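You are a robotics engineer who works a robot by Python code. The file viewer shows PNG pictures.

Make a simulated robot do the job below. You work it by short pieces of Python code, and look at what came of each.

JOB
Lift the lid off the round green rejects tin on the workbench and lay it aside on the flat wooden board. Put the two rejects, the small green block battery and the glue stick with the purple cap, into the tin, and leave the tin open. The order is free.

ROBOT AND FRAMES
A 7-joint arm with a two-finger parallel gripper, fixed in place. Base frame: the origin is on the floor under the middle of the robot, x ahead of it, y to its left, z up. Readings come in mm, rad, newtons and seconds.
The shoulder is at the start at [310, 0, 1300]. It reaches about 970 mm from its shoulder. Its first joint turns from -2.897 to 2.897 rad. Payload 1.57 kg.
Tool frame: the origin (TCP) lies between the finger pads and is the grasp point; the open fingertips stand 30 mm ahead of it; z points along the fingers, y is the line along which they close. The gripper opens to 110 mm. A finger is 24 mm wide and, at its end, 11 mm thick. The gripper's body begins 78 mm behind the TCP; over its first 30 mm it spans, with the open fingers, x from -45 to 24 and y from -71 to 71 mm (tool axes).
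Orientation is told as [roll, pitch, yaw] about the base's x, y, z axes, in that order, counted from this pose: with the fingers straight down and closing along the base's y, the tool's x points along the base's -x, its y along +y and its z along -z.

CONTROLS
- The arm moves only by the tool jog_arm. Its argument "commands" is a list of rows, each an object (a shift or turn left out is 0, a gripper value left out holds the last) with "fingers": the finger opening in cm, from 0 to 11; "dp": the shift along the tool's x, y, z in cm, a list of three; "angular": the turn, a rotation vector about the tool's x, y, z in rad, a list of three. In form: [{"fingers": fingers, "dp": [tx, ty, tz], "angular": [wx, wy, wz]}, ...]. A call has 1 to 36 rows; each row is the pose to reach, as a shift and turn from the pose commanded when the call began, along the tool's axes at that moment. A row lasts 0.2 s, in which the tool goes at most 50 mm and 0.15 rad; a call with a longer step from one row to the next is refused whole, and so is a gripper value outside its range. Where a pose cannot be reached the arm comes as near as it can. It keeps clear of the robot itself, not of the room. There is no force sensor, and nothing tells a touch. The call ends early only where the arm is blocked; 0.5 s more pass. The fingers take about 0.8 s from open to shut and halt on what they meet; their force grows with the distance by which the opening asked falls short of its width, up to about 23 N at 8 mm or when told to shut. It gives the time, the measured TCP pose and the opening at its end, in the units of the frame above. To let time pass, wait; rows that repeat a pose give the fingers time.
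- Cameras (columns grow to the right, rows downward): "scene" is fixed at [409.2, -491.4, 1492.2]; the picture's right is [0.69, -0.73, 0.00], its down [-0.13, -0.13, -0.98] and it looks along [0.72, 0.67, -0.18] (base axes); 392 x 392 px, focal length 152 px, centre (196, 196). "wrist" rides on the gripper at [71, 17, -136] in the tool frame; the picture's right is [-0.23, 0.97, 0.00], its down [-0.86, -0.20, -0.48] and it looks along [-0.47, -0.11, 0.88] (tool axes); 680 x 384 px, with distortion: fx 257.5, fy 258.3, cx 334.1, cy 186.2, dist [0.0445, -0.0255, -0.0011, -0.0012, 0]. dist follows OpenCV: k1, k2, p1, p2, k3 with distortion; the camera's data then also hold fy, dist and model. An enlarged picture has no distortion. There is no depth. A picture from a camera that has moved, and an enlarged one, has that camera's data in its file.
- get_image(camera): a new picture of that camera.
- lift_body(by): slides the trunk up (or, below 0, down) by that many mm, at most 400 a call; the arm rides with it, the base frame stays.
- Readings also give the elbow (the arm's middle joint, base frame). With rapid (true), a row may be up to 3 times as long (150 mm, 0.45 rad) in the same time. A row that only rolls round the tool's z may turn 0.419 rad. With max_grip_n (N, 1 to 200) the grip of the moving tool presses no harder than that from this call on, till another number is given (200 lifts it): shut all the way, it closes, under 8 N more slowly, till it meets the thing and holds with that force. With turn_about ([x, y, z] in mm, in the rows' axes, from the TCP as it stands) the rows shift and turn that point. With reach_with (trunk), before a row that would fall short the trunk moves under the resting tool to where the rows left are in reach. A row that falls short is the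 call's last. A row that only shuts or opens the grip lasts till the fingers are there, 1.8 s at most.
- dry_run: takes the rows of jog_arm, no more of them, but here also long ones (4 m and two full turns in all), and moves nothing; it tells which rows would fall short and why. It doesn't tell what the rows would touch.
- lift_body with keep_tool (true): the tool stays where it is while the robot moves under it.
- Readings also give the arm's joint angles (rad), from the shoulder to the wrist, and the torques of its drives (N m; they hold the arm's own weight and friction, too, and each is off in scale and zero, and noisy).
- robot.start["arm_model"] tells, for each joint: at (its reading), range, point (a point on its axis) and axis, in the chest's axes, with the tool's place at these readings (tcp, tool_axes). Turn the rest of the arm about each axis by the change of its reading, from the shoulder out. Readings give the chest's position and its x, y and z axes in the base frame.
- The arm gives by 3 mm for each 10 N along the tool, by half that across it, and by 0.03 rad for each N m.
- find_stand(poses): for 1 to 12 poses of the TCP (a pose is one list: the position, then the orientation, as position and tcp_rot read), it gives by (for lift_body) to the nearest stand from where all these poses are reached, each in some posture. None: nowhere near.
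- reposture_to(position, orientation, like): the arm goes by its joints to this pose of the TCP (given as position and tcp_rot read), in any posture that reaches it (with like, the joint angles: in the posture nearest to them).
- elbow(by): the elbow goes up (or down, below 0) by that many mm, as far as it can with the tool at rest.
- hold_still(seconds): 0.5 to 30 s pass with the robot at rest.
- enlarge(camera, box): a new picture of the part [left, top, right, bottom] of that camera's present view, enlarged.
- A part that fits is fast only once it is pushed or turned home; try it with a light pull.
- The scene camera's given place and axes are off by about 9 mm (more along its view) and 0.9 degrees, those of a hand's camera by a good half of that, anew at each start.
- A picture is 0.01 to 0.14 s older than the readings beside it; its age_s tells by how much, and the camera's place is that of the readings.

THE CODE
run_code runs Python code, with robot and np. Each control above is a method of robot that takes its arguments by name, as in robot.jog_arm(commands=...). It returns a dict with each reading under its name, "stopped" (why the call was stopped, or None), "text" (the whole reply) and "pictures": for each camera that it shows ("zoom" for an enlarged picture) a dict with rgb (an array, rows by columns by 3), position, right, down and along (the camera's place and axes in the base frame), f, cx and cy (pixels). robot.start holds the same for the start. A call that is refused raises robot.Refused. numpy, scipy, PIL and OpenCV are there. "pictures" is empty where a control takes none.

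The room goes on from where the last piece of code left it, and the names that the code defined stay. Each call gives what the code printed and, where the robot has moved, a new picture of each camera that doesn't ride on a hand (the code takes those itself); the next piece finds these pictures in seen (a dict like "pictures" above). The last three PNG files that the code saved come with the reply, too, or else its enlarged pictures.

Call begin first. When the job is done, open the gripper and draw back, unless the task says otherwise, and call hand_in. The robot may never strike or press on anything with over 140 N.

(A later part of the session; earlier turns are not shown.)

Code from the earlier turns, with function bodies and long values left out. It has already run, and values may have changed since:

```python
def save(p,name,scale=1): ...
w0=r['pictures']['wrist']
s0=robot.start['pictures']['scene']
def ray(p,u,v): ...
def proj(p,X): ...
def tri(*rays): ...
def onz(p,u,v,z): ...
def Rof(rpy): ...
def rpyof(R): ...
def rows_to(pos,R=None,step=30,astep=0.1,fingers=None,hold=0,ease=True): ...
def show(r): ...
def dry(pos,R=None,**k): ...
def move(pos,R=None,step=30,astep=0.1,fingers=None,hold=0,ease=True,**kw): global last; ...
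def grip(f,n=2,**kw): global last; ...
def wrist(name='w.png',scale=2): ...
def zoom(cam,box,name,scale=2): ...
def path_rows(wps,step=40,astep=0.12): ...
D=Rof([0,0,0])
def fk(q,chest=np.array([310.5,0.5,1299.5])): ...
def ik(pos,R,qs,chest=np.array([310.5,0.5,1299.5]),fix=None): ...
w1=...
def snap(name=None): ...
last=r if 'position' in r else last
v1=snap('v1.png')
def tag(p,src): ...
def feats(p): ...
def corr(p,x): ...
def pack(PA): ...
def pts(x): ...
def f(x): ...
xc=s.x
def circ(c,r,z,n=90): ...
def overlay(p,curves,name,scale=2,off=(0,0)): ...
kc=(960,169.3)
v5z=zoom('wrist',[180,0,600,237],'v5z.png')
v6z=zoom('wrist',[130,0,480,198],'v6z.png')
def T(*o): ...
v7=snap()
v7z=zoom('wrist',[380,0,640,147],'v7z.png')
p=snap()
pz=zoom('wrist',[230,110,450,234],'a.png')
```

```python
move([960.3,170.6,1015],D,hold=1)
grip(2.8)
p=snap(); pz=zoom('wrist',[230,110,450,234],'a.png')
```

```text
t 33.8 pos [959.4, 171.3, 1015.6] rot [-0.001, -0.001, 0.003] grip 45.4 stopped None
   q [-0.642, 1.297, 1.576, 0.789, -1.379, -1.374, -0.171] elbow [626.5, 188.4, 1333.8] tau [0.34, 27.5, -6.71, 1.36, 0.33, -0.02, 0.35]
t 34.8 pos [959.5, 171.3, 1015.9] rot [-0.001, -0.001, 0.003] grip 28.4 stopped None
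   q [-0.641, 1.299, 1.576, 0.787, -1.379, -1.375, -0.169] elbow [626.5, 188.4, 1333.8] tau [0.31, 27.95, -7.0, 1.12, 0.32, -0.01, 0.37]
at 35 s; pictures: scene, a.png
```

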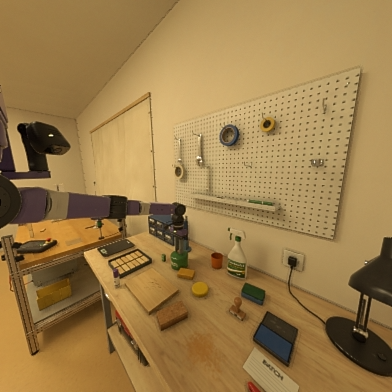

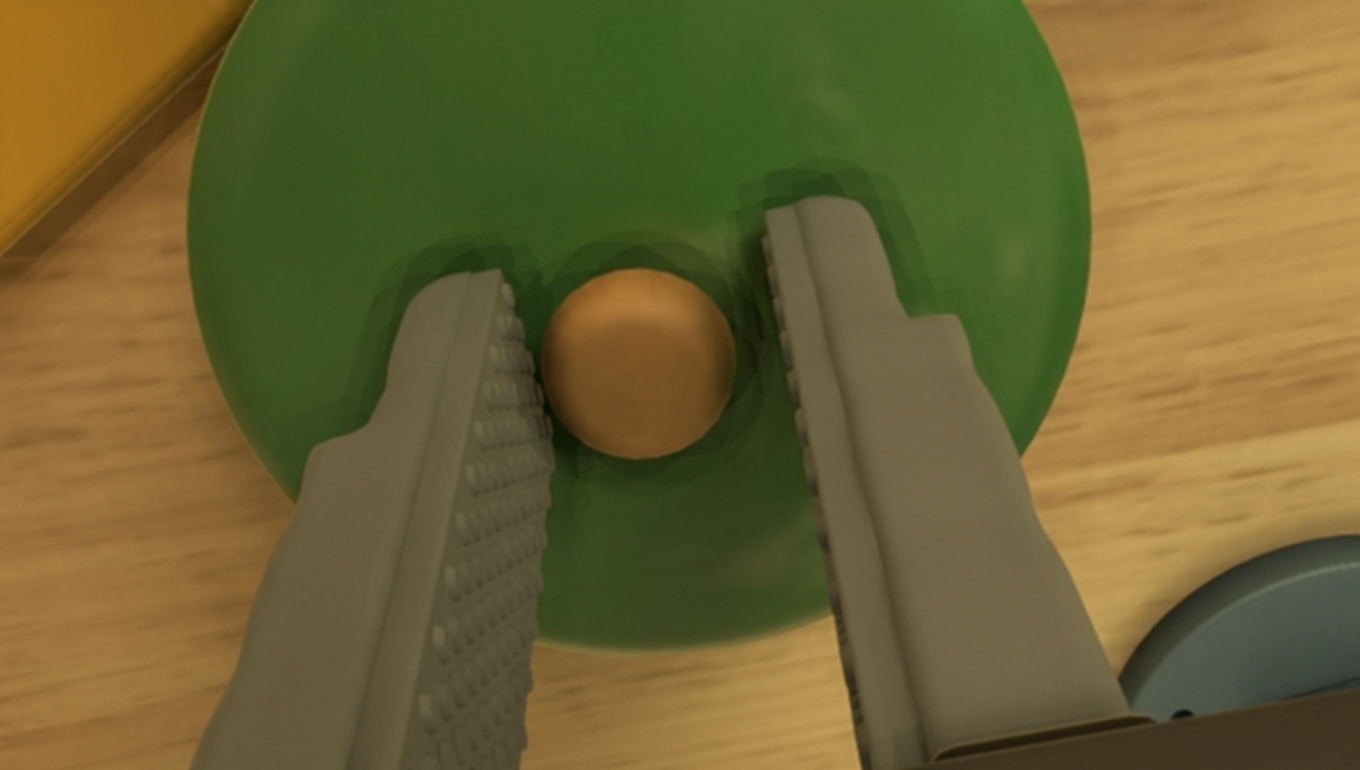

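```python
move([961,170,1015],D,hold=1)
grip(0,n=3)
gz=last['position'][2]; gxy=last['position'][:2]
move([961,170,1027],D,step=4)
p=snap(); pz=zoom('wrist',[200,60,480,218],'a.png')
sz=zoom('scene',[158,230,203,275],'b.png')
```

```text
t 35.3 pos [959.5, 171.3, 1015.9] rot [-0.001, -0.001, 0.003] grip 28.4 stopped None
   q [-0.641, 1.299, 1.576, 0.787, -1.379, -1.375, -0.169] elbow [626.5, 188.4, 1333.8] tau [0.3, 27.58, -6.68, 1.14, 0.31, -0.01, 0.37]
t 36.7 pos [960.6, 172.4, 1016.1] rot [-0.002, -0.001, 0.003] grip 19.9 stopped None
   q [-0.637, 1.297, 1.574, 0.782, -1.381, -1.375, -0.166] elbow [628.0, 187.2, 1332.9] tau [-0.43, 28.41, -6.73, 0.6, 0.56, -0.18, 0.36]
t 38.1 pos [960.6, 172.1, 1028.0] rot [-0.001, 0.001, 0.003] grip 19.9 stopped None
   q [-0.649, 1.326, 1.604, 0.806, -1.415, -1.379, -0.18] elbow [627.1, 191.6, 1342.7] tau [0.65, 28.53, -7.18, 0.71, 0.27, -0.07, 0.39]
at 38 s; pictures: scene, a.png, b.png
```

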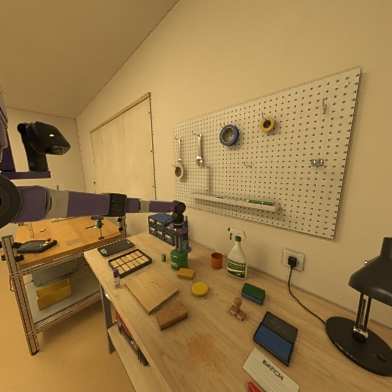

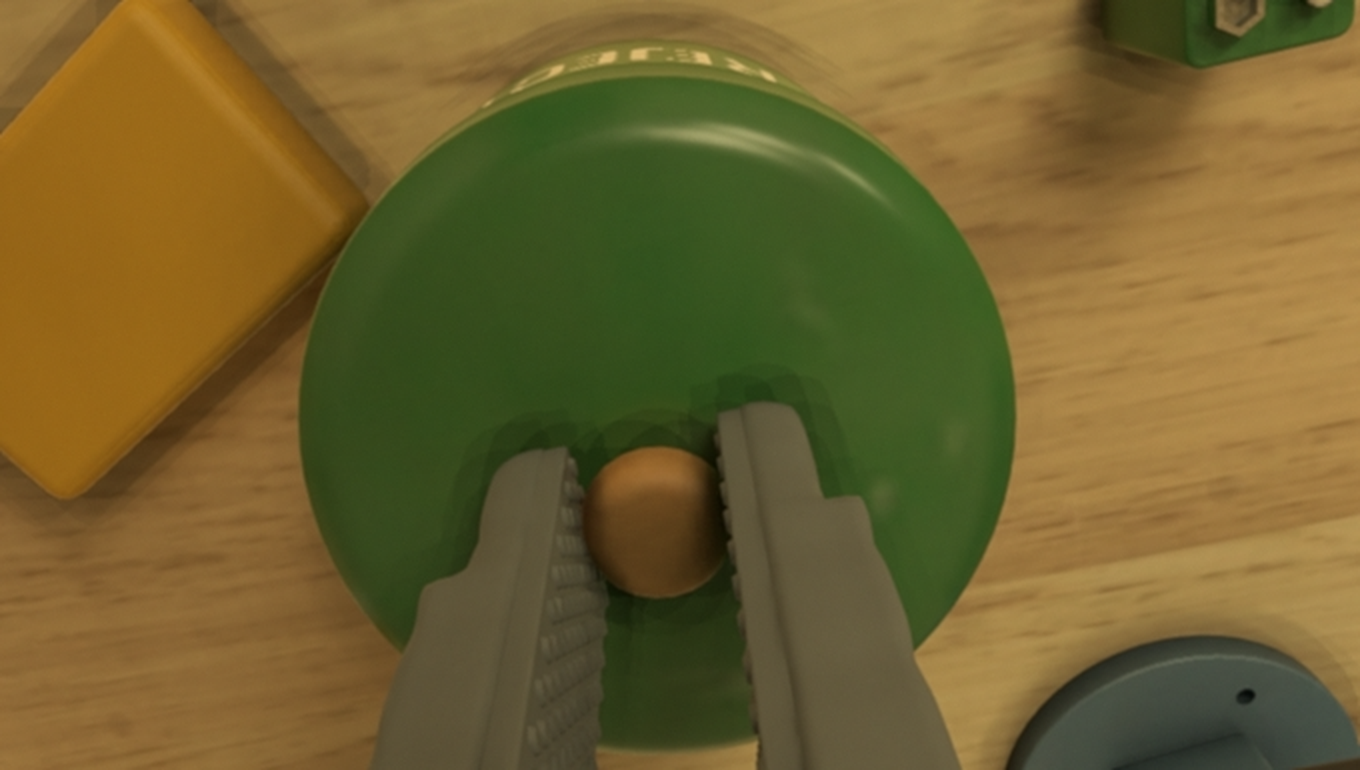

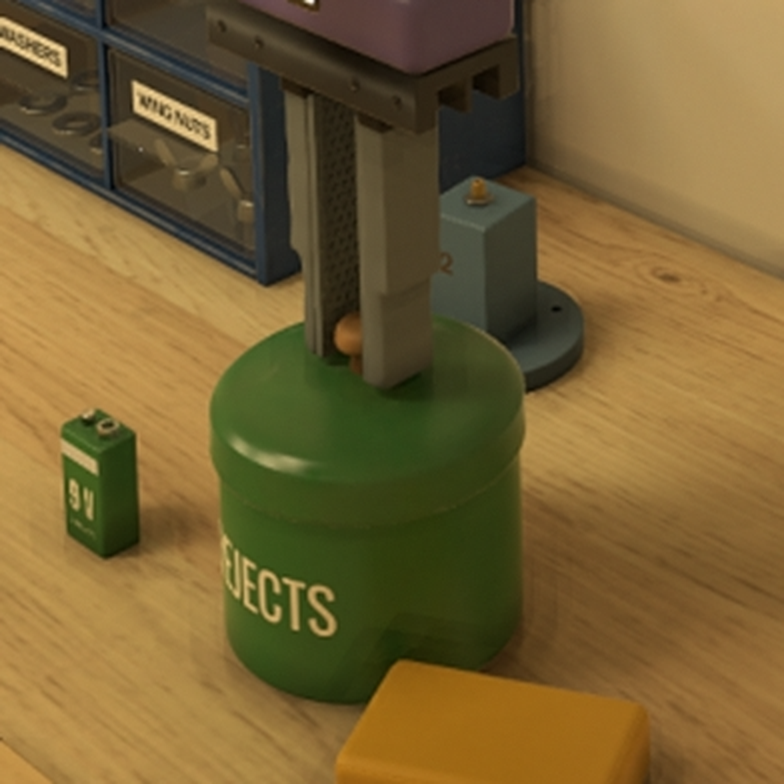

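```python
move([961,170,1045],D,step=6)
move([961,170,1095],D,step=15)
p=snap('a.png')
sz=zoom('scene',[152,218,212,278],'b.png')
```

```text
t 39.5 pos [959.9, 171.6, 1047.9] rot [-0.001, 0.001, 0.003] grip 19.9 stopped None
   q [-0.668, 1.347, 1.59, 0.85, -1.415, -1.41, -0.201] elbow [626.5, 200.6, 1351.6] tau [0.55, 28.48, -7.42, 0.58, 0.33, -0.1, 0.37]
t 41.2 pos [961.5, 171.7, 1098.0] rot [-0.001, -0.001, 0.003] grip 19.9 stopped None
   q [-0.695, 1.407, 1.546, 0.922, -1.426, -1.491, -0.234] elbow [623.6, 210.3, 1373.7] tau [0.29, 27.62, -7.74, 0.78, 0.31, 0.06, 0.38]
at 41 s; pictures: scene, a.png, b.png
```

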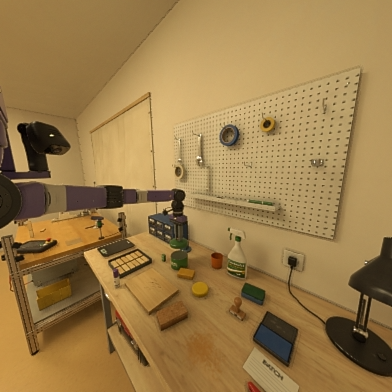

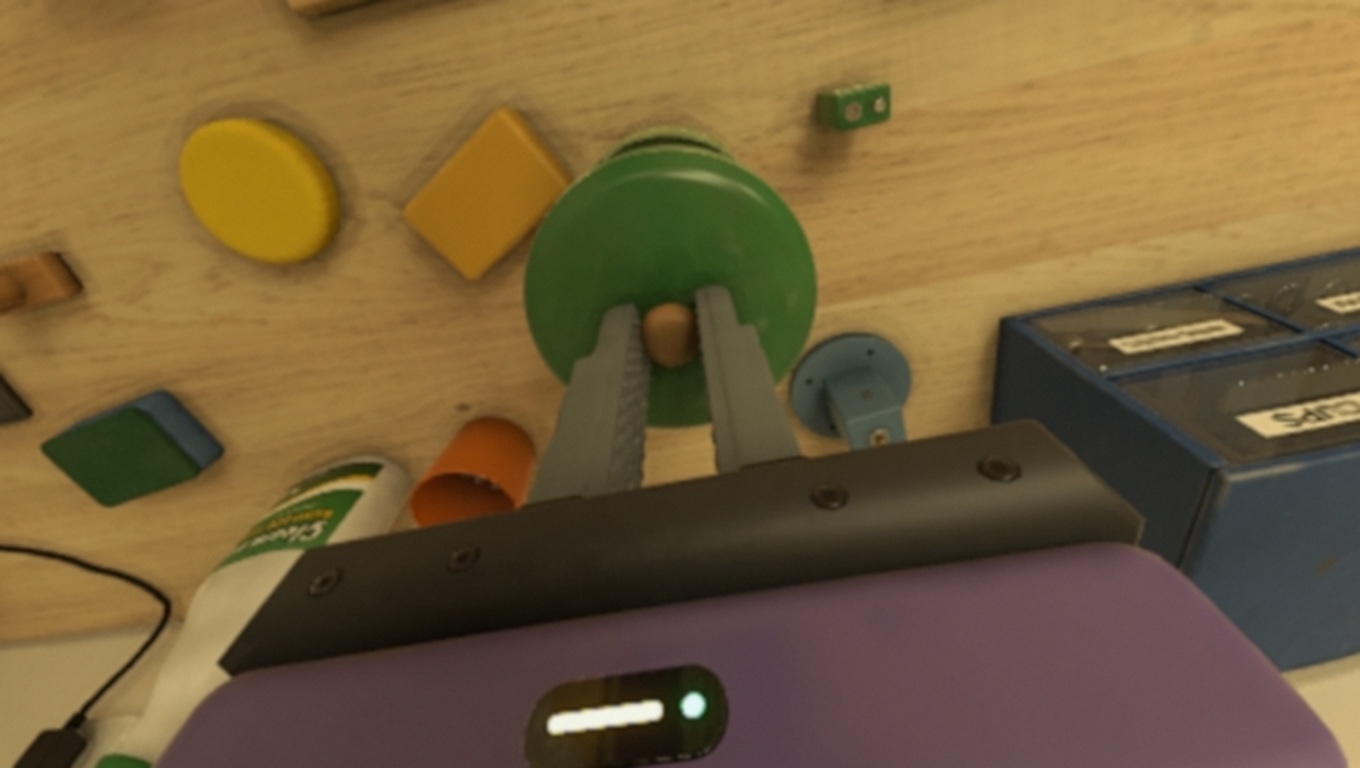

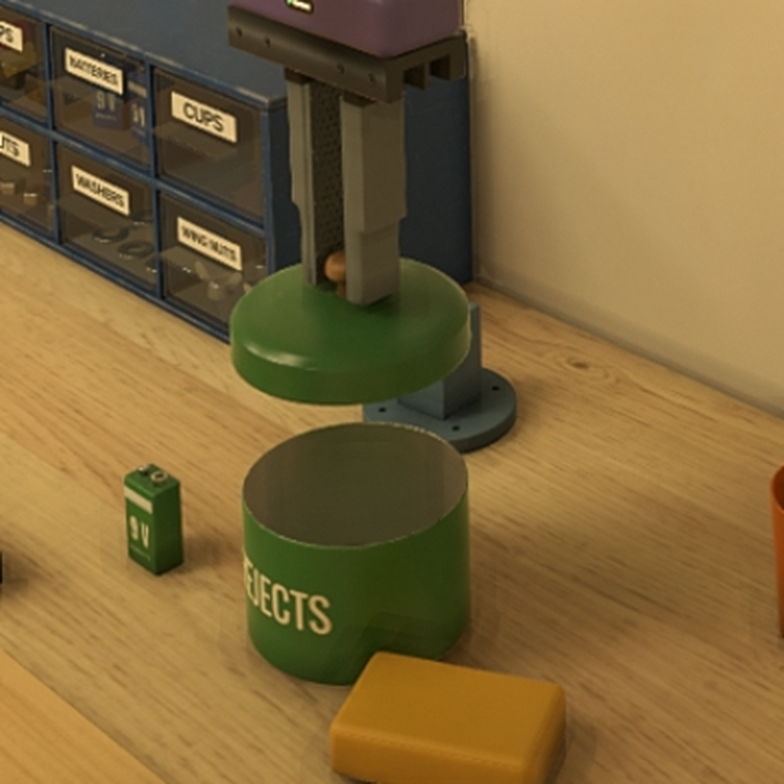

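```python
lidz=sz
move([738,122,1095],D,step=20)
move([738,122,992],D,step=15)
p=snap('a.png')
print(proj(s0,[738,122,930]))
sz=zoom('scene',[122,258,182,318],'b.png')
```

```text
t 44.9 pos [737.8, 123.1, 1095.3] rot [-0.001, 0.001, 0.003] grip 19.9 stopped None
   q [-1.218, 1.382, 1.693, 1.998, -1.351, -1.539, -0.798] elbow [477.4, 338.1, 1357.7] tau [0.41, 19.68, -9.62, 1.2, 0.38, -0.03, 0.33]
t 47.0 pos [736.7, 122.2, 993.6] rot [-0.001, -0.001, 0.003] grip 19.9 stopped None
   q [-1.211, 1.26, 1.857, 1.888, -1.183, -1.408, -0.757] elbow [469.1, 325.4, 1306.0] tau [-0.3, 19.15, -9.35, 2.89, 0.36, 0.07, 0.33]
[[151.186 283.314]]
at 47 s; pictures: scene, a.png, b.png
```

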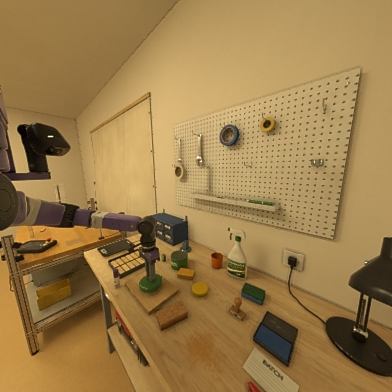

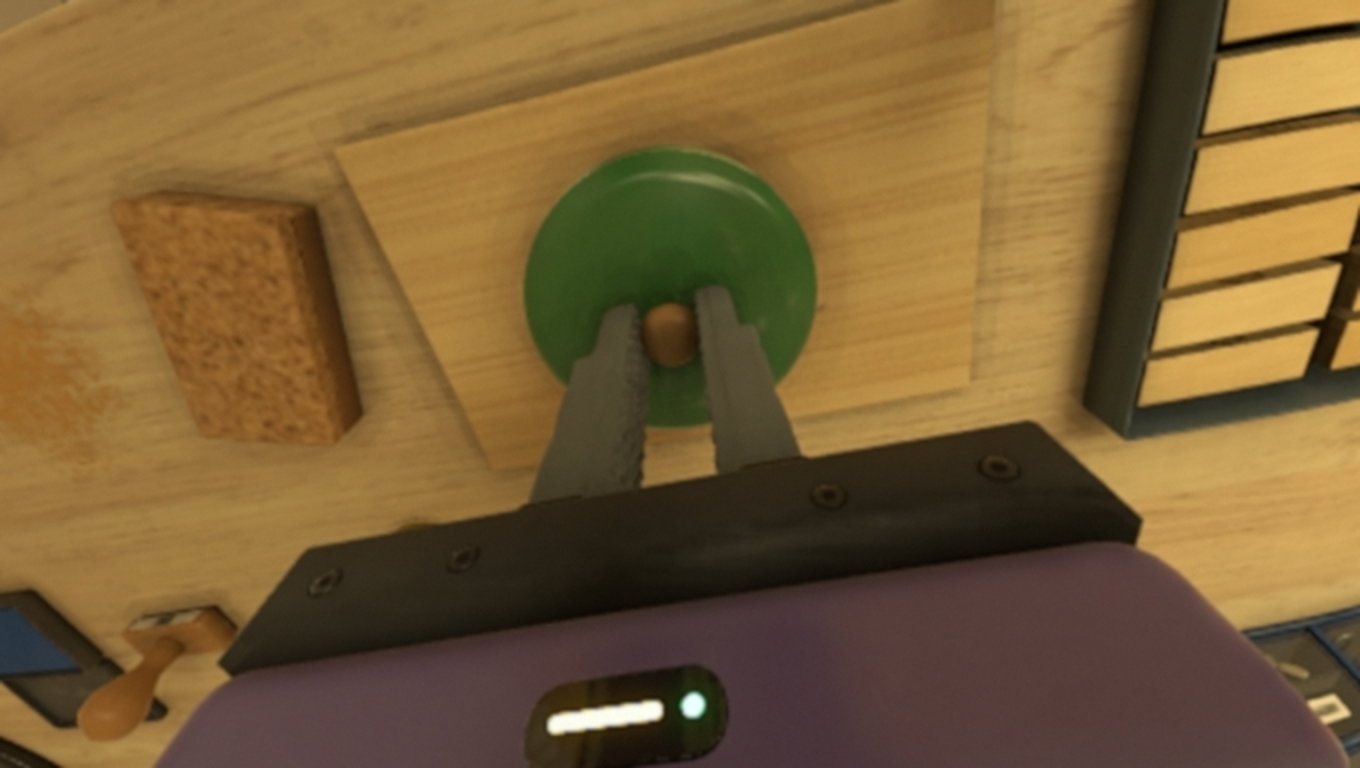

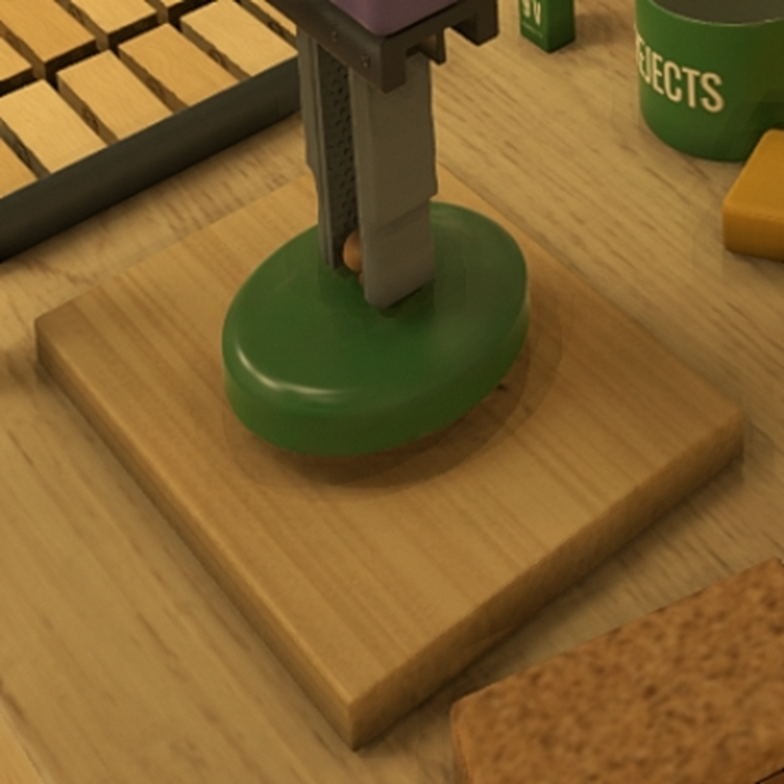

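```python
def lid_edge():
    p=robot.enlarge(camera='scene',box=[122,258,182,318])['pictures']['zoom']; a=p['rgb'].astype(float)
    g=(a[...,1]-a[...,0])[:,160:190].mean(1)
    i=200+np.argmax(g[200:]<-8); return round(i-1+(g[i-1]+8)/(g[i-1]-g[i]),2),p
print(lid_edge()[0])
for zz in (983,979,976):
    move([738,122,zz],D,step=4,hold=1); e,p=lid_edge(); print('edge',e)
save(p,'b.png',2); pz=zoom('wrist',[200,60,480,218],'a.png')
```

```text
226.97
t 48.3 pos [736.7, 122.8, 985.1] rot [-0.001, 0.001, 0.003] grip 19.9 stopped None
   q [-1.21, 1.248, 1.868, 1.876, -1.169, -1.4, -0.752] elbow [469.9, 322.5, 1305.1] tau [0.11, 19.08, -9.12, 2.46, 0.3, 0.01, 0.4]
edge 239.1
t 48.8 pos [736.9, 121.7, 980.4] rot [-0.001, 0.001, 0.003] grip 19.9 stopped None
   q [-1.21, 1.241, 1.874, 1.869, -1.162, -1.395, -0.749] elbow [467.7, 320.5, 1298.7] tau [0.21, 19.58, -9.44, 2.84, 0.36, 0.03, 0.35]
edge 244.26
t 49.3 pos [736.6, 123.6, 979.0] rot [-0.001, 0.001, 0.003] grip 20.0 stopped None
   q [-1.21, 1.239, 1.874, 1.864, -1.161, -1.395, -0.747] elbow [467.7, 320.5, 1298.7] tau [1.2, 17.99, -8.85, 2.55, 0.58, 0.33, 0.26]
edge 244.57
at 49 s; pictures: scene, b.png, a.png
```

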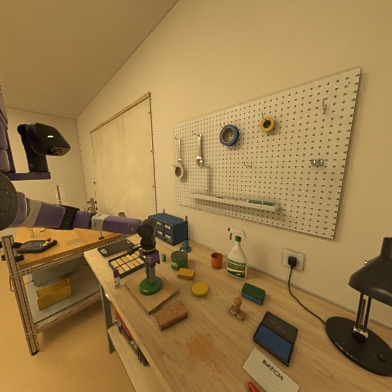

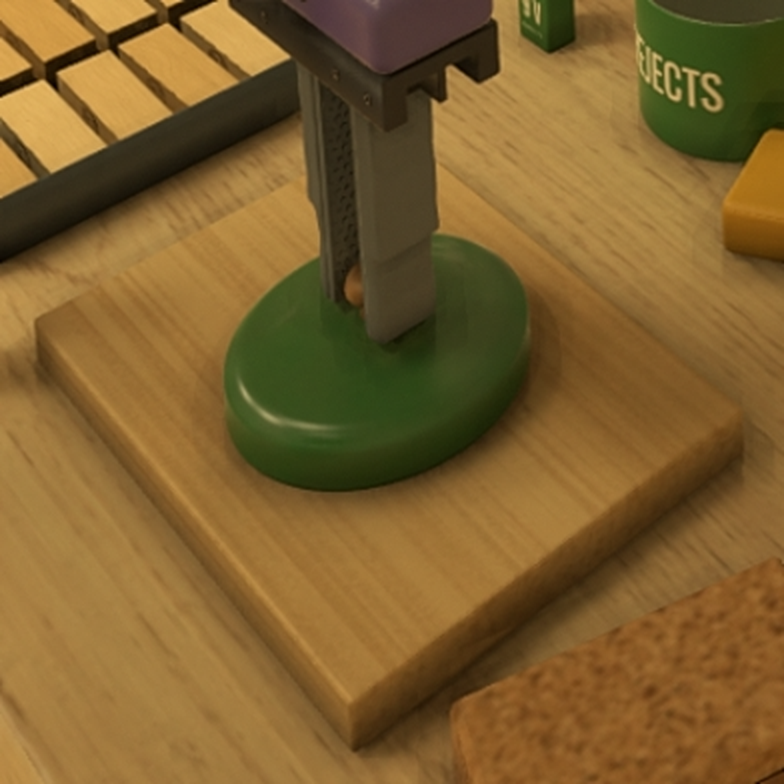

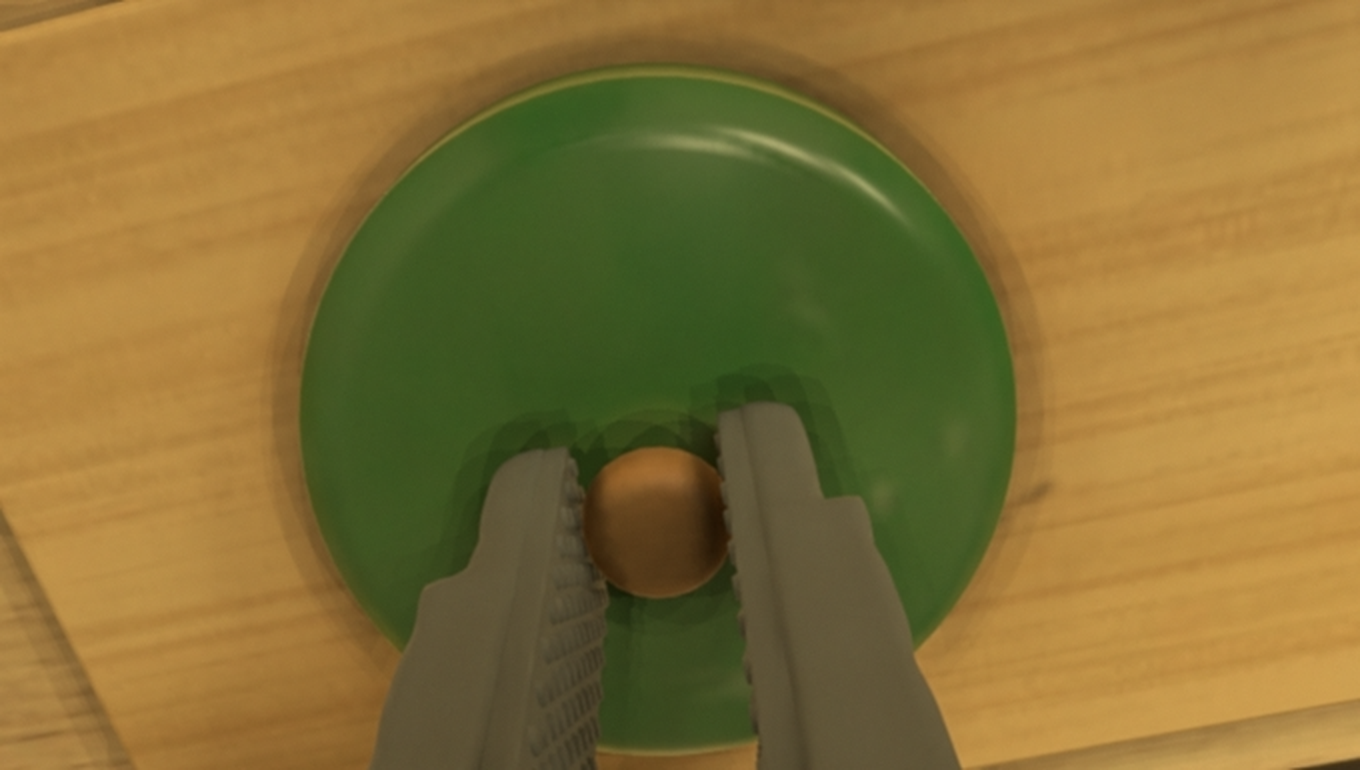

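```python
grip(4.5,n=3)
move([738,122,1090],D,step=20)
print(lid_edge()[0])
move([940,200,1080],D)
v8=snap(); v8z=zoom('wrist',[200,20,500,200],'a.png'); tag(v8z,v8)
overlay(v8z,[circ(kc,52.5,972),circ(kc,52.5,899)],'a.png')
sz=zoom('scene',[110,230,210,330],'b.png')
```

```text
t 50.3 pos [736.3, 122.1, 978.4] rot [-0.002, 0.001, 0.003] grip 45.0 stopped None
   q [-1.208, 1.236, 1.876, 1.861, -1.161, -1.391, -0.745] elbow [471.6, 320.6, 1297.0] tau [0.29, 19.28, -9.26, 2.84, 0.29, 0.01, 0.37]
t 52.4 pos [737.7, 123.1, 1091.8] rot [-0.002, 0.001, 0.003] grip 45.0 stopped None
   q [-1.22, 1.389, 1.707, 1.997, -1.353, -1.524, -0.798] elbow [472.6, 338.1, 1360.9] tau [-0.07, 19.15, -9.58, 1.39, 0.22, 0.0, 0.42]
244.51
t 54.9 pos [938.1, 202.2, 1081.7] rot [-0.001, 0.001, 0.001] grip 45.0 stopped None
   q [-0.785, 1.391, 1.587, 0.998, -1.428, -1.463, -0.223] elbow [602.7, 240.3, 1367.4] tau [-0.16, 27.16, -7.82, 0.9, 0.41, 0.08, 0.33]
at 55 s; pictures: scene, a.png, b.png
```

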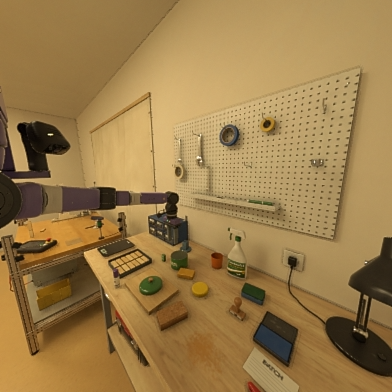

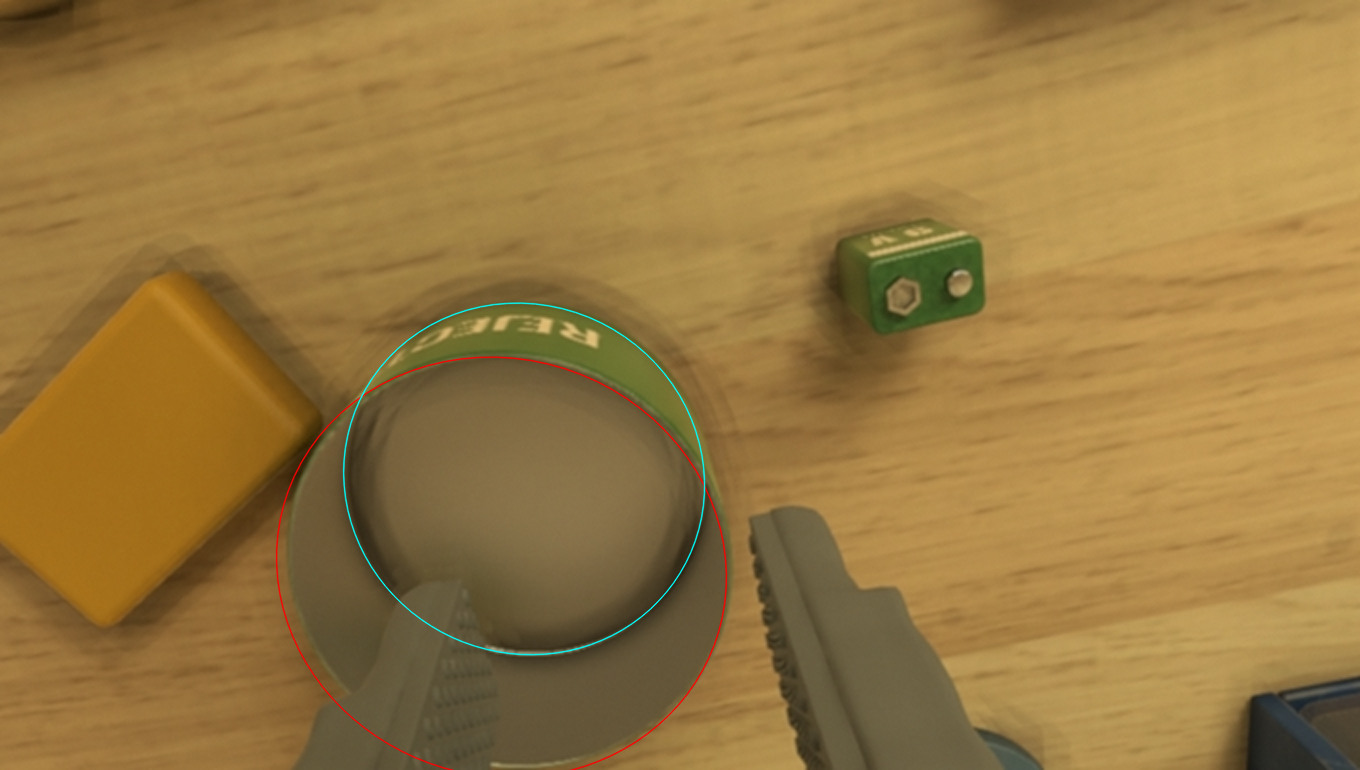

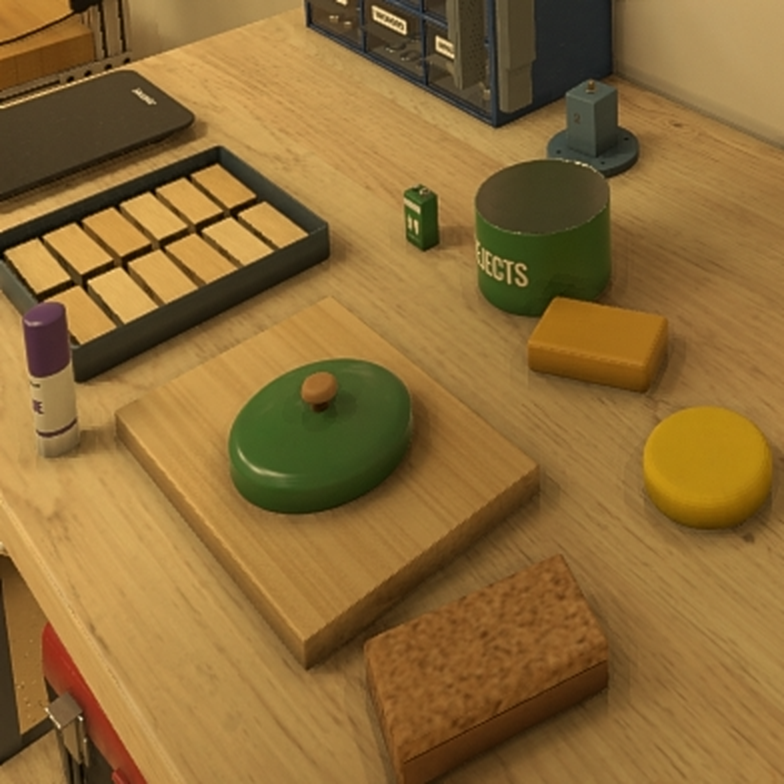

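```python
print('rim fit'); 
rp=[(490,356),(400,378),(320,438),(288,540),(310,640),(520,767),(660,728),(730,580),(700,465),(600,378)]
for zz in (966,970,974):
    P=np.array([onz(v8z,u/2,v/2,zz)[:2] for u,v in rp]); A=np.c_[2*P,np.ones(len(P))]; s_=np.linalg.lstsq(A,(P**2).sum(1),rcond=None)[0]
    print(zz,s_[:2],np.sqrt(s_[2]+s_[0]**2+s_[1]**2))
move([921.5,280,1060],D,fingers=5)
move([921.5,280,995],D,step=15)
def box(c,hx,hy,z): return np.array([[c[0]+a*hx,c[1]+b*hy,z] for a,b in((1,1),(1,-1),(-1,-1),(-1,1),(1,1))])
p=snap(); pz=zoom('wrist',[230,100,450,224],'a.png'); tag(pz,p)
overlay(pz,[box((921,280),8.5,13,945),box(last['position'],8.5,13,945)],'a.png')
sz=zoom('scene',[145,230,190,275],'b.png')
```

```text
rim fit
966 [961.346 170.428] 52.89963397702155
970 [959.849 171.166] 52.066860161810034
974 [958.37  171.919] 51.218613046971754
t 56.3 pos [920.9, 283.0, 1060.1] rot [-0.003, 0.005, 0.003] grip 50.3 stopped None
   q [-0.85, 1.377, 1.602, 0.876, -1.443, -1.426, -0.04] elbow [588.5, 257.7, 1358.5] tau [0.43, 27.73, -7.47, 0.55, 0.39, 0.04, 0.43]
t 58.1 pos [922.3, 279.4, 995.3] rot [-0.001, 0.005, 0.003] grip 50.3 stopped None
   q [-0.791, 1.281, 1.597, 0.737, -1.393, -1.342, 0.028] elbow [592.8, 232.7, 1323.4] tau [-0.2, 27.6, -6.11, 1.08, 0.38, 0.06, 0.33]
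at 58 s; pictures: scene, a.png, b.png
```

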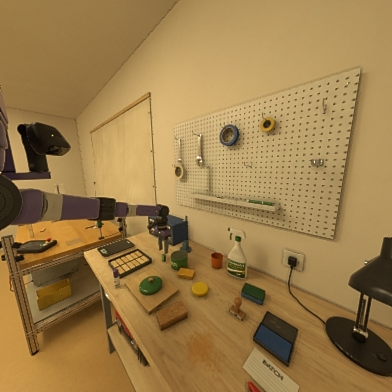

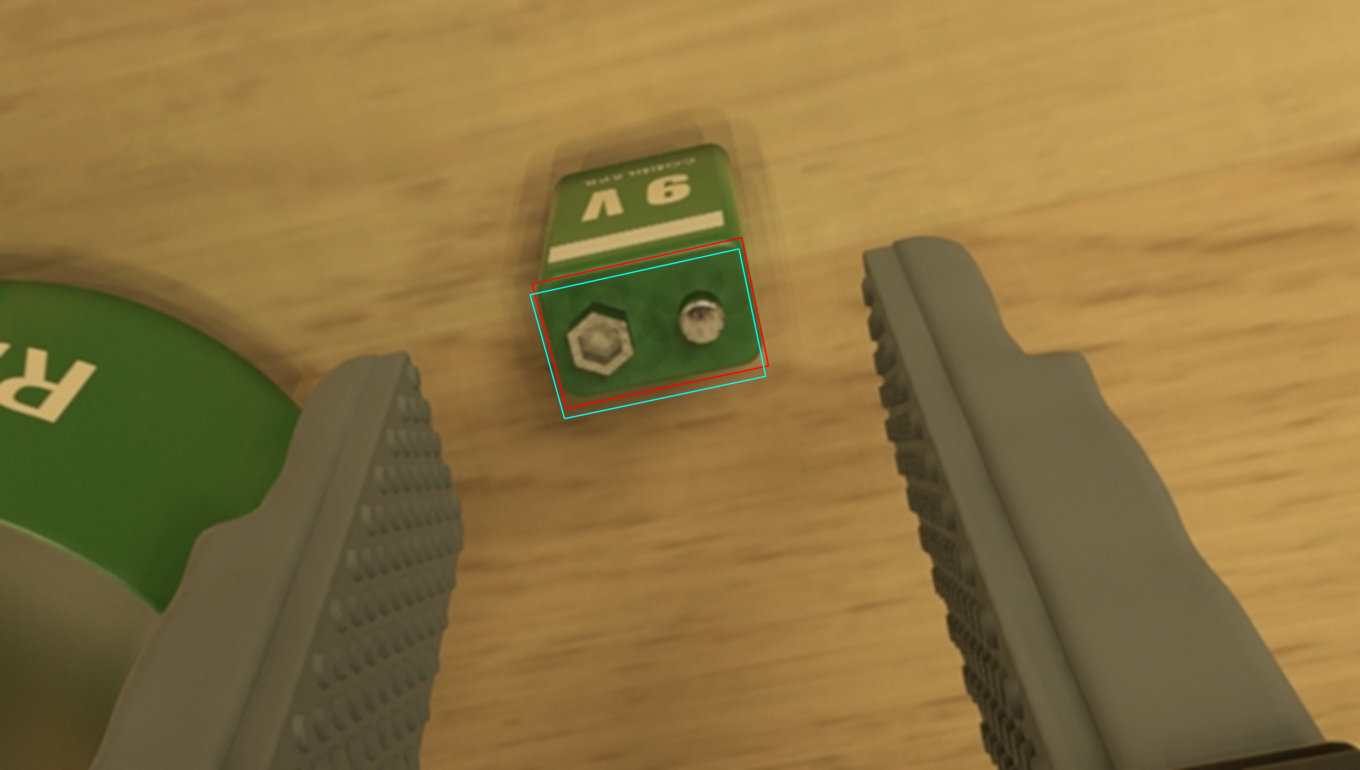

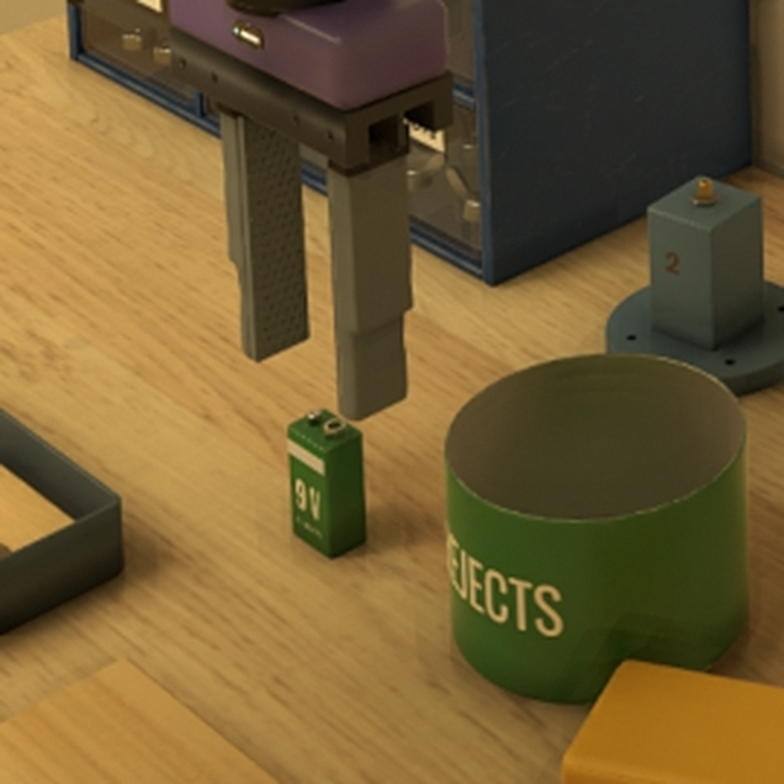

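```python
move([920.5,280,946],D,step=10)
grip(3.6)
pz=zoom('wrist',[230,110,450,234],'a0.png')
grip(0,n=3,max_grip_n=15)
bat_g=np.array(last['position'])
move([920.5,280,970],D,step=8)
p=snap(); pz=zoom('wrist',[230,110,450,234],'a.png'); tag(pz,p)
sz=zoom('scene',[145,230,190,275],'b.png')
```

```text
t 60.0 pos [919.5, 279.9, 947.4] rot [-0.001, 0.005, 0.003] grip 50.3 stopped None
   q [-0.712, 1.211, 1.573, 0.56, -1.377, -1.269, 0.12] elbow [604.4, 202.3, 1299.3] tau [-0.23, 28.43, -5.0, 1.28, 0.38, -0.01, 0.35]
t 60.7 pos [919.5, 280.0, 947.8] rot [-0.003, 0.005, 0.003] grip 36.1 stopped None
   q [-0.71, 1.213, 1.573, 0.559, -1.379, -1.271, 0.122] elbow [606.0, 202.4, 1302.1] tau [0.31, 28.01, -5.06, 0.94, 0.31, -0.02, 0.35]
t 62.1 pos [919.3, 280.2, 947.7] rot [-0.001, -0.001, 0.001] grip 25.8 stopped None
   q [-0.719, 1.211, 1.576, 0.574, -1.372, -1.269, 0.112] elbow [604.3, 206.7, 1300.4] tau [-0.23, 26.73, -4.93, 1.0, 0.33, -0.01, 0.37]
t 63.4 pos [919.4, 282.2, 972.0] rot [-0.001, -0.001, 0.001] grip 25.8 stopped None
   q [-0.768, 1.257, 1.623, 0.682, -1.407, -1.295, 0.054] elbow [597.4, 225.8, 1315.7] tau [0.31, 28.08, -6.01, 0.48, 0.32, -0.06, 0.44]
at 63 s; pictures: scene, a0.png, a.png, b.png
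```

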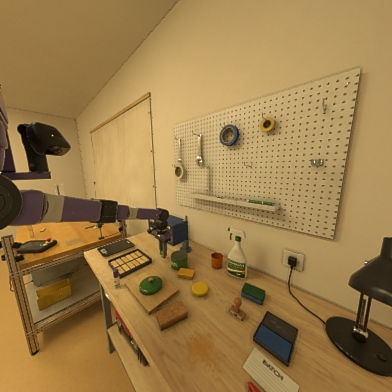

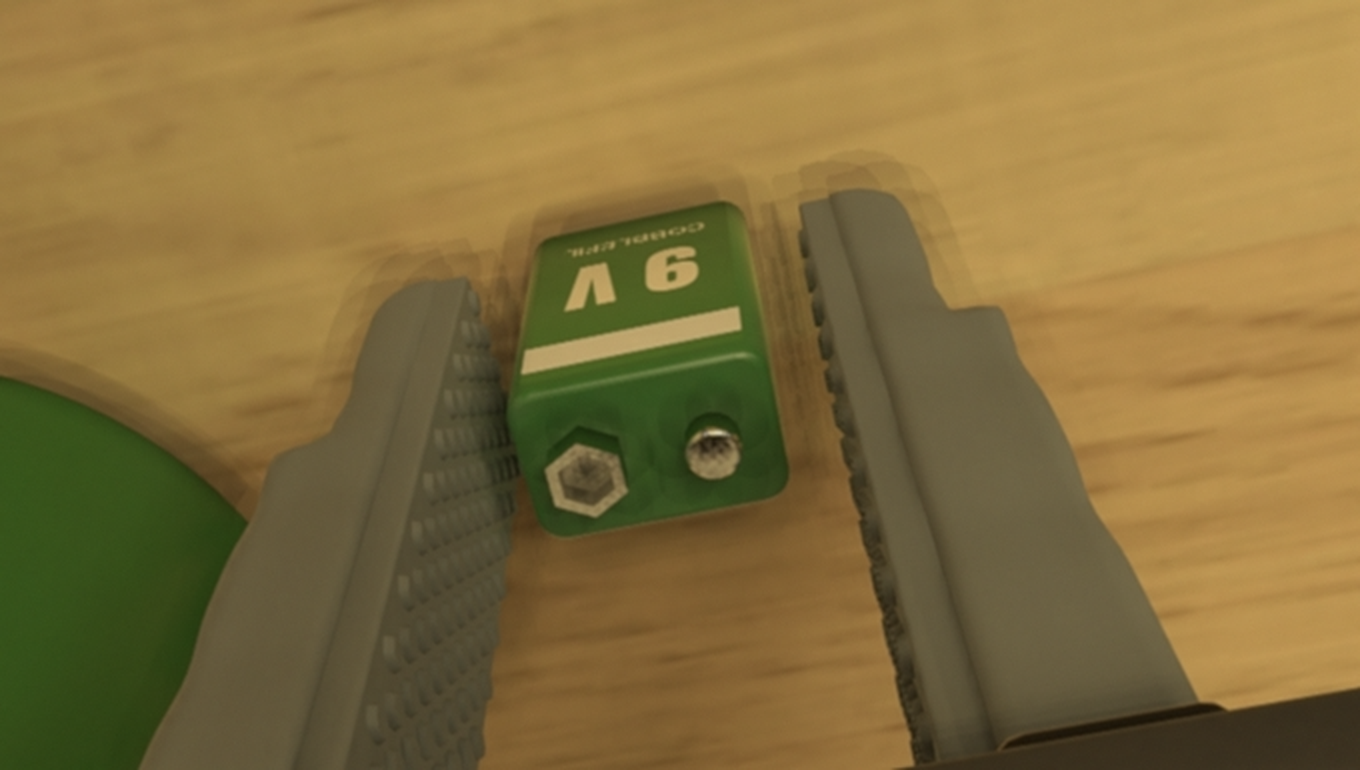

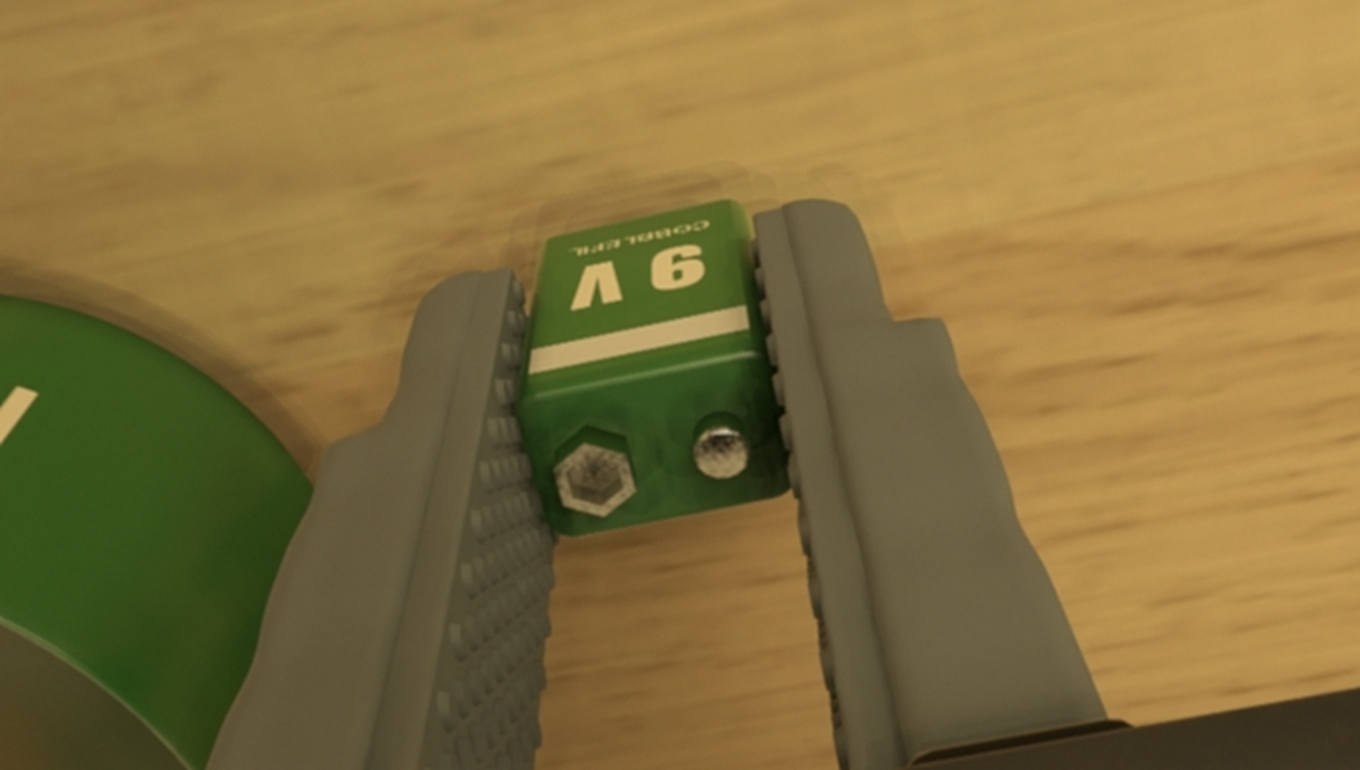

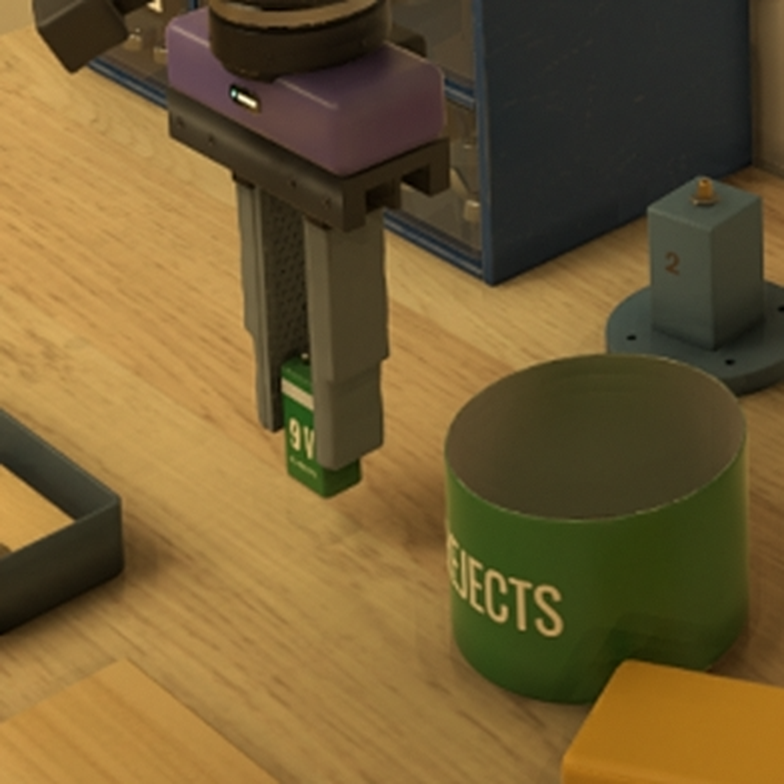

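```python
move([920.5,280,1055],D,step=15)
move([945,170.5,1055],D,step=20)
r=robot.lift_body(by=-60,keep_tool=True); last=r; show(r)
dry([945,170.5,945],D)
move([945,170.5,1030],D,step=10)
tc=(960,171)
p=snap(); pz=zoom('wrist',[200,70,480,228],'a.png'); tag(pz,p)
overlay(pz,[circ(tc,52,970),box(last['position'],12,35,970)],'a.png')
sz=zoom('scene',[155,230,200,275],'b.png')
```

```text
t 65.5 pos [919.1, 282.0, 1056.3] rot [-0.001, -0.001, 0.001] grip 25.8 stopped None
   q [-0.853, 1.368, 1.599, 0.88, -1.431, -1.421, -0.042] elbow [585.6, 258.6, 1359.4] tau [0.58, 27.38, -7.69, 0.69, 0.19, -0.12, 0.38]
t 67.5 pos [944.3, 170.9, 1057.5] rot [-0.001, -0.001, 0.001] grip 25.8 stopped None
   q [-0.738, 1.351, 1.587, 0.99, -1.393, -1.438, -0.267] elbow [609.7, 220.9, 1353.7] tau [-0.04, 27.32, -8.12, 1.23, 0.24, 0.04, 0.42]
t 69.2 pos [944.6, 170.8, 1057.5] rot [-0.001, -0.001, 0.001] grip 25.8 stopped None
   q [-0.761, 1.449, 1.578, 1.056, -1.468, -1.506, -0.3] elbow [607.5, 236.3, 1329.7] tau [0.61, 26.97, -8.5, 0.33, 0.36, 0.07, 0.37]
every row is in reach
t 70.6 pos [944.1, 171.9, 1030.5] rot [-0.001, -0.001, 0.001] grip 25.8 stopped None
   q [-0.756, 1.412, 1.587, 1.038, -1.44, -1.477, -0.291] elbow [610.9, 230.3, 1314.2] tau [0.29, 27.05, -8.36, 0.79, 0.37, 0.08, 0.37]
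at 71 s; pictures: scene, a.png, b.png
```

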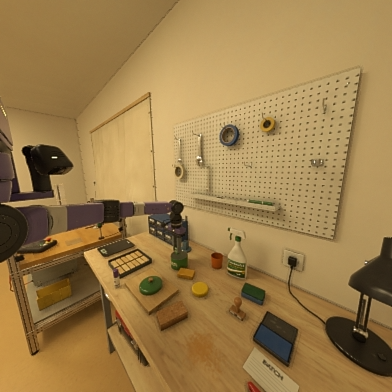

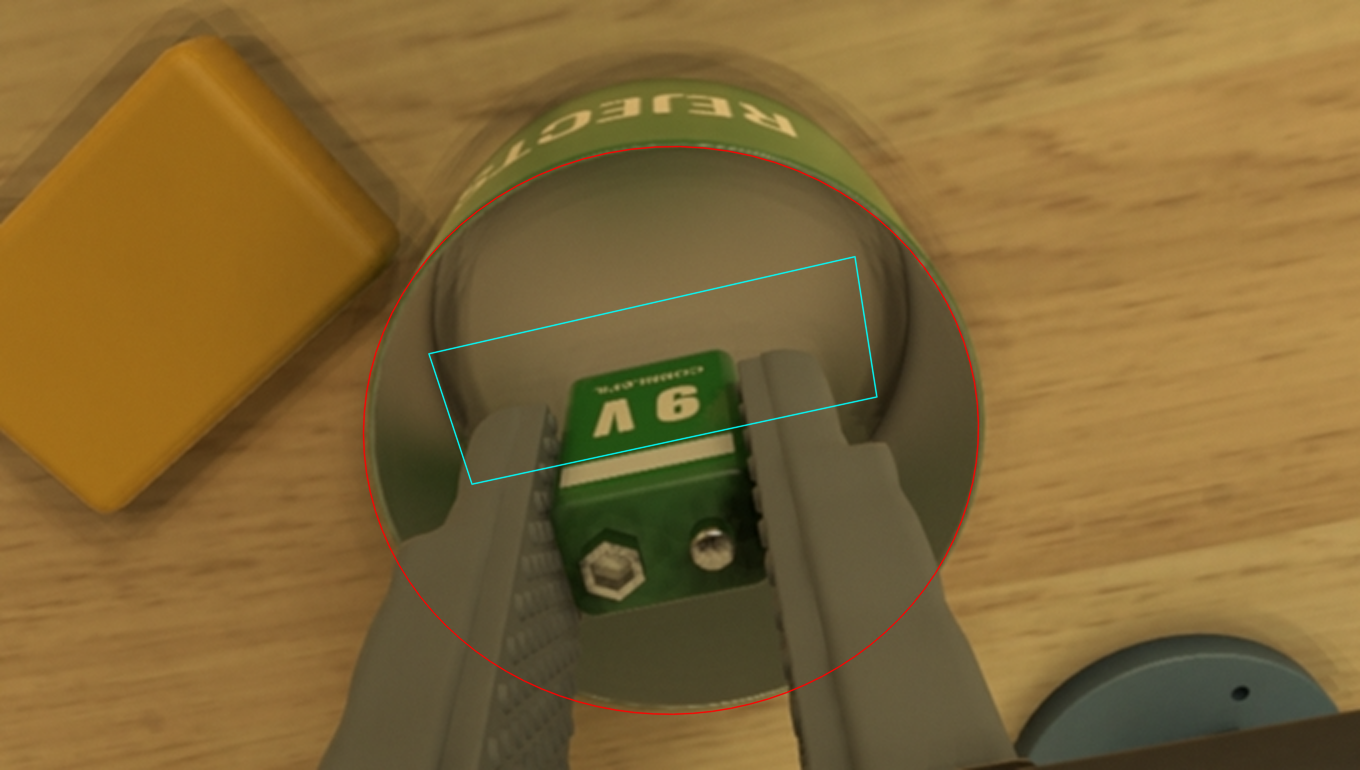

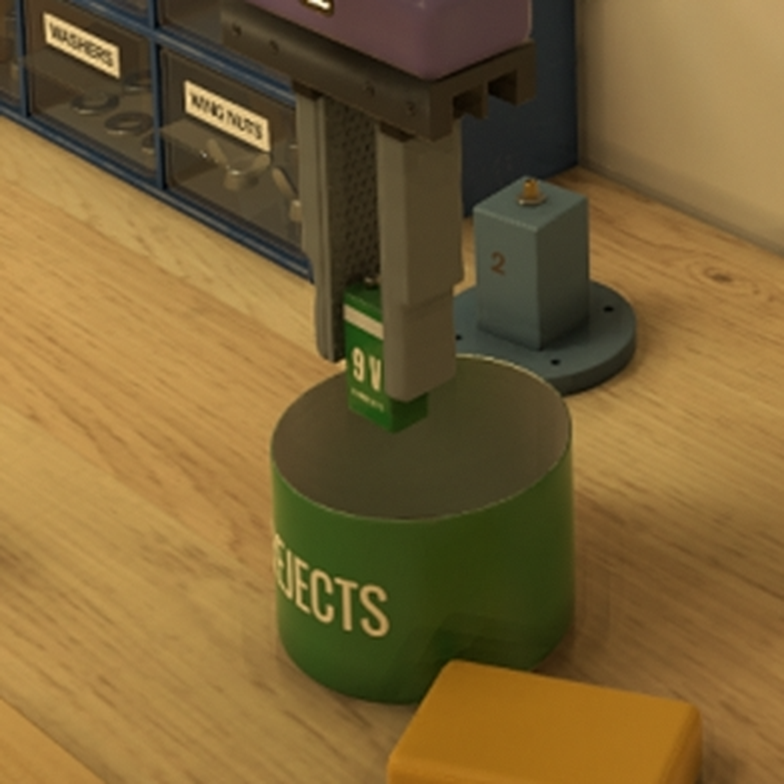

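```python
move([946,171.5,958],D,step=10)
for zz in (953,950,948):
    move([946,171.5,zz],D,step=4,hold=2)
p=snap(); pz=zoom('wrist',[200,70,480,228],'a.png'); tag(pz,p)
sz=zoom('scene',[155,230,200,275],'b.png')
```

```text
t 72.9 pos [945.3, 173.3, 959.0] rot [-0.001, -0.001, 0.001] grip 25.8 stopped None
   q [-0.71, 1.309, 1.616, 0.916, -1.388, -1.377, -0.232] elbow [613.2, 212.7, 1273.3] tau [-0.22, 27.29, -7.49, 1.3, 0.36, 0.05, 0.36]
t 74.2 pos [944.7, 172.2, 954.4] rot [-0.001, -0.001, 0.001] grip 25.8 stopped None
   q [-0.705, 1.302, 1.616, 0.906, -1.384, -1.372, -0.229] elbow [612.8, 208.7, 1274.3] tau [0.1, 27.5, -7.57, 1.04, 0.29, -0.03, 0.38]
t 74.9 pos [945.9, 172.8, 951.4] rot [-0.001, -0.001, 0.001] grip 25.8 stopped None
   q [-0.703, 1.299, 1.616, 0.901, -1.381, -1.368, -0.225] elbow [615.0, 208.4, 1271.9] tau [0.04, 27.24, -7.42, 1.25, 0.33, 0.0, 0.35]
t 75.6 pos [946.1, 172.8, 951.3] rot [-0.001, -0.001, 0.001] grip 25.8 stopped None
   q [-0.702, 1.297, 1.614, 0.897, -1.381, -1.368, -0.223] elbow [615.0, 208.4, 1271.9] tau [0.14, 24.46, -6.2, 1.05, 0.47, 0.27, 0.33]
at 76 s; pictures: scene, a.png, b.png
```

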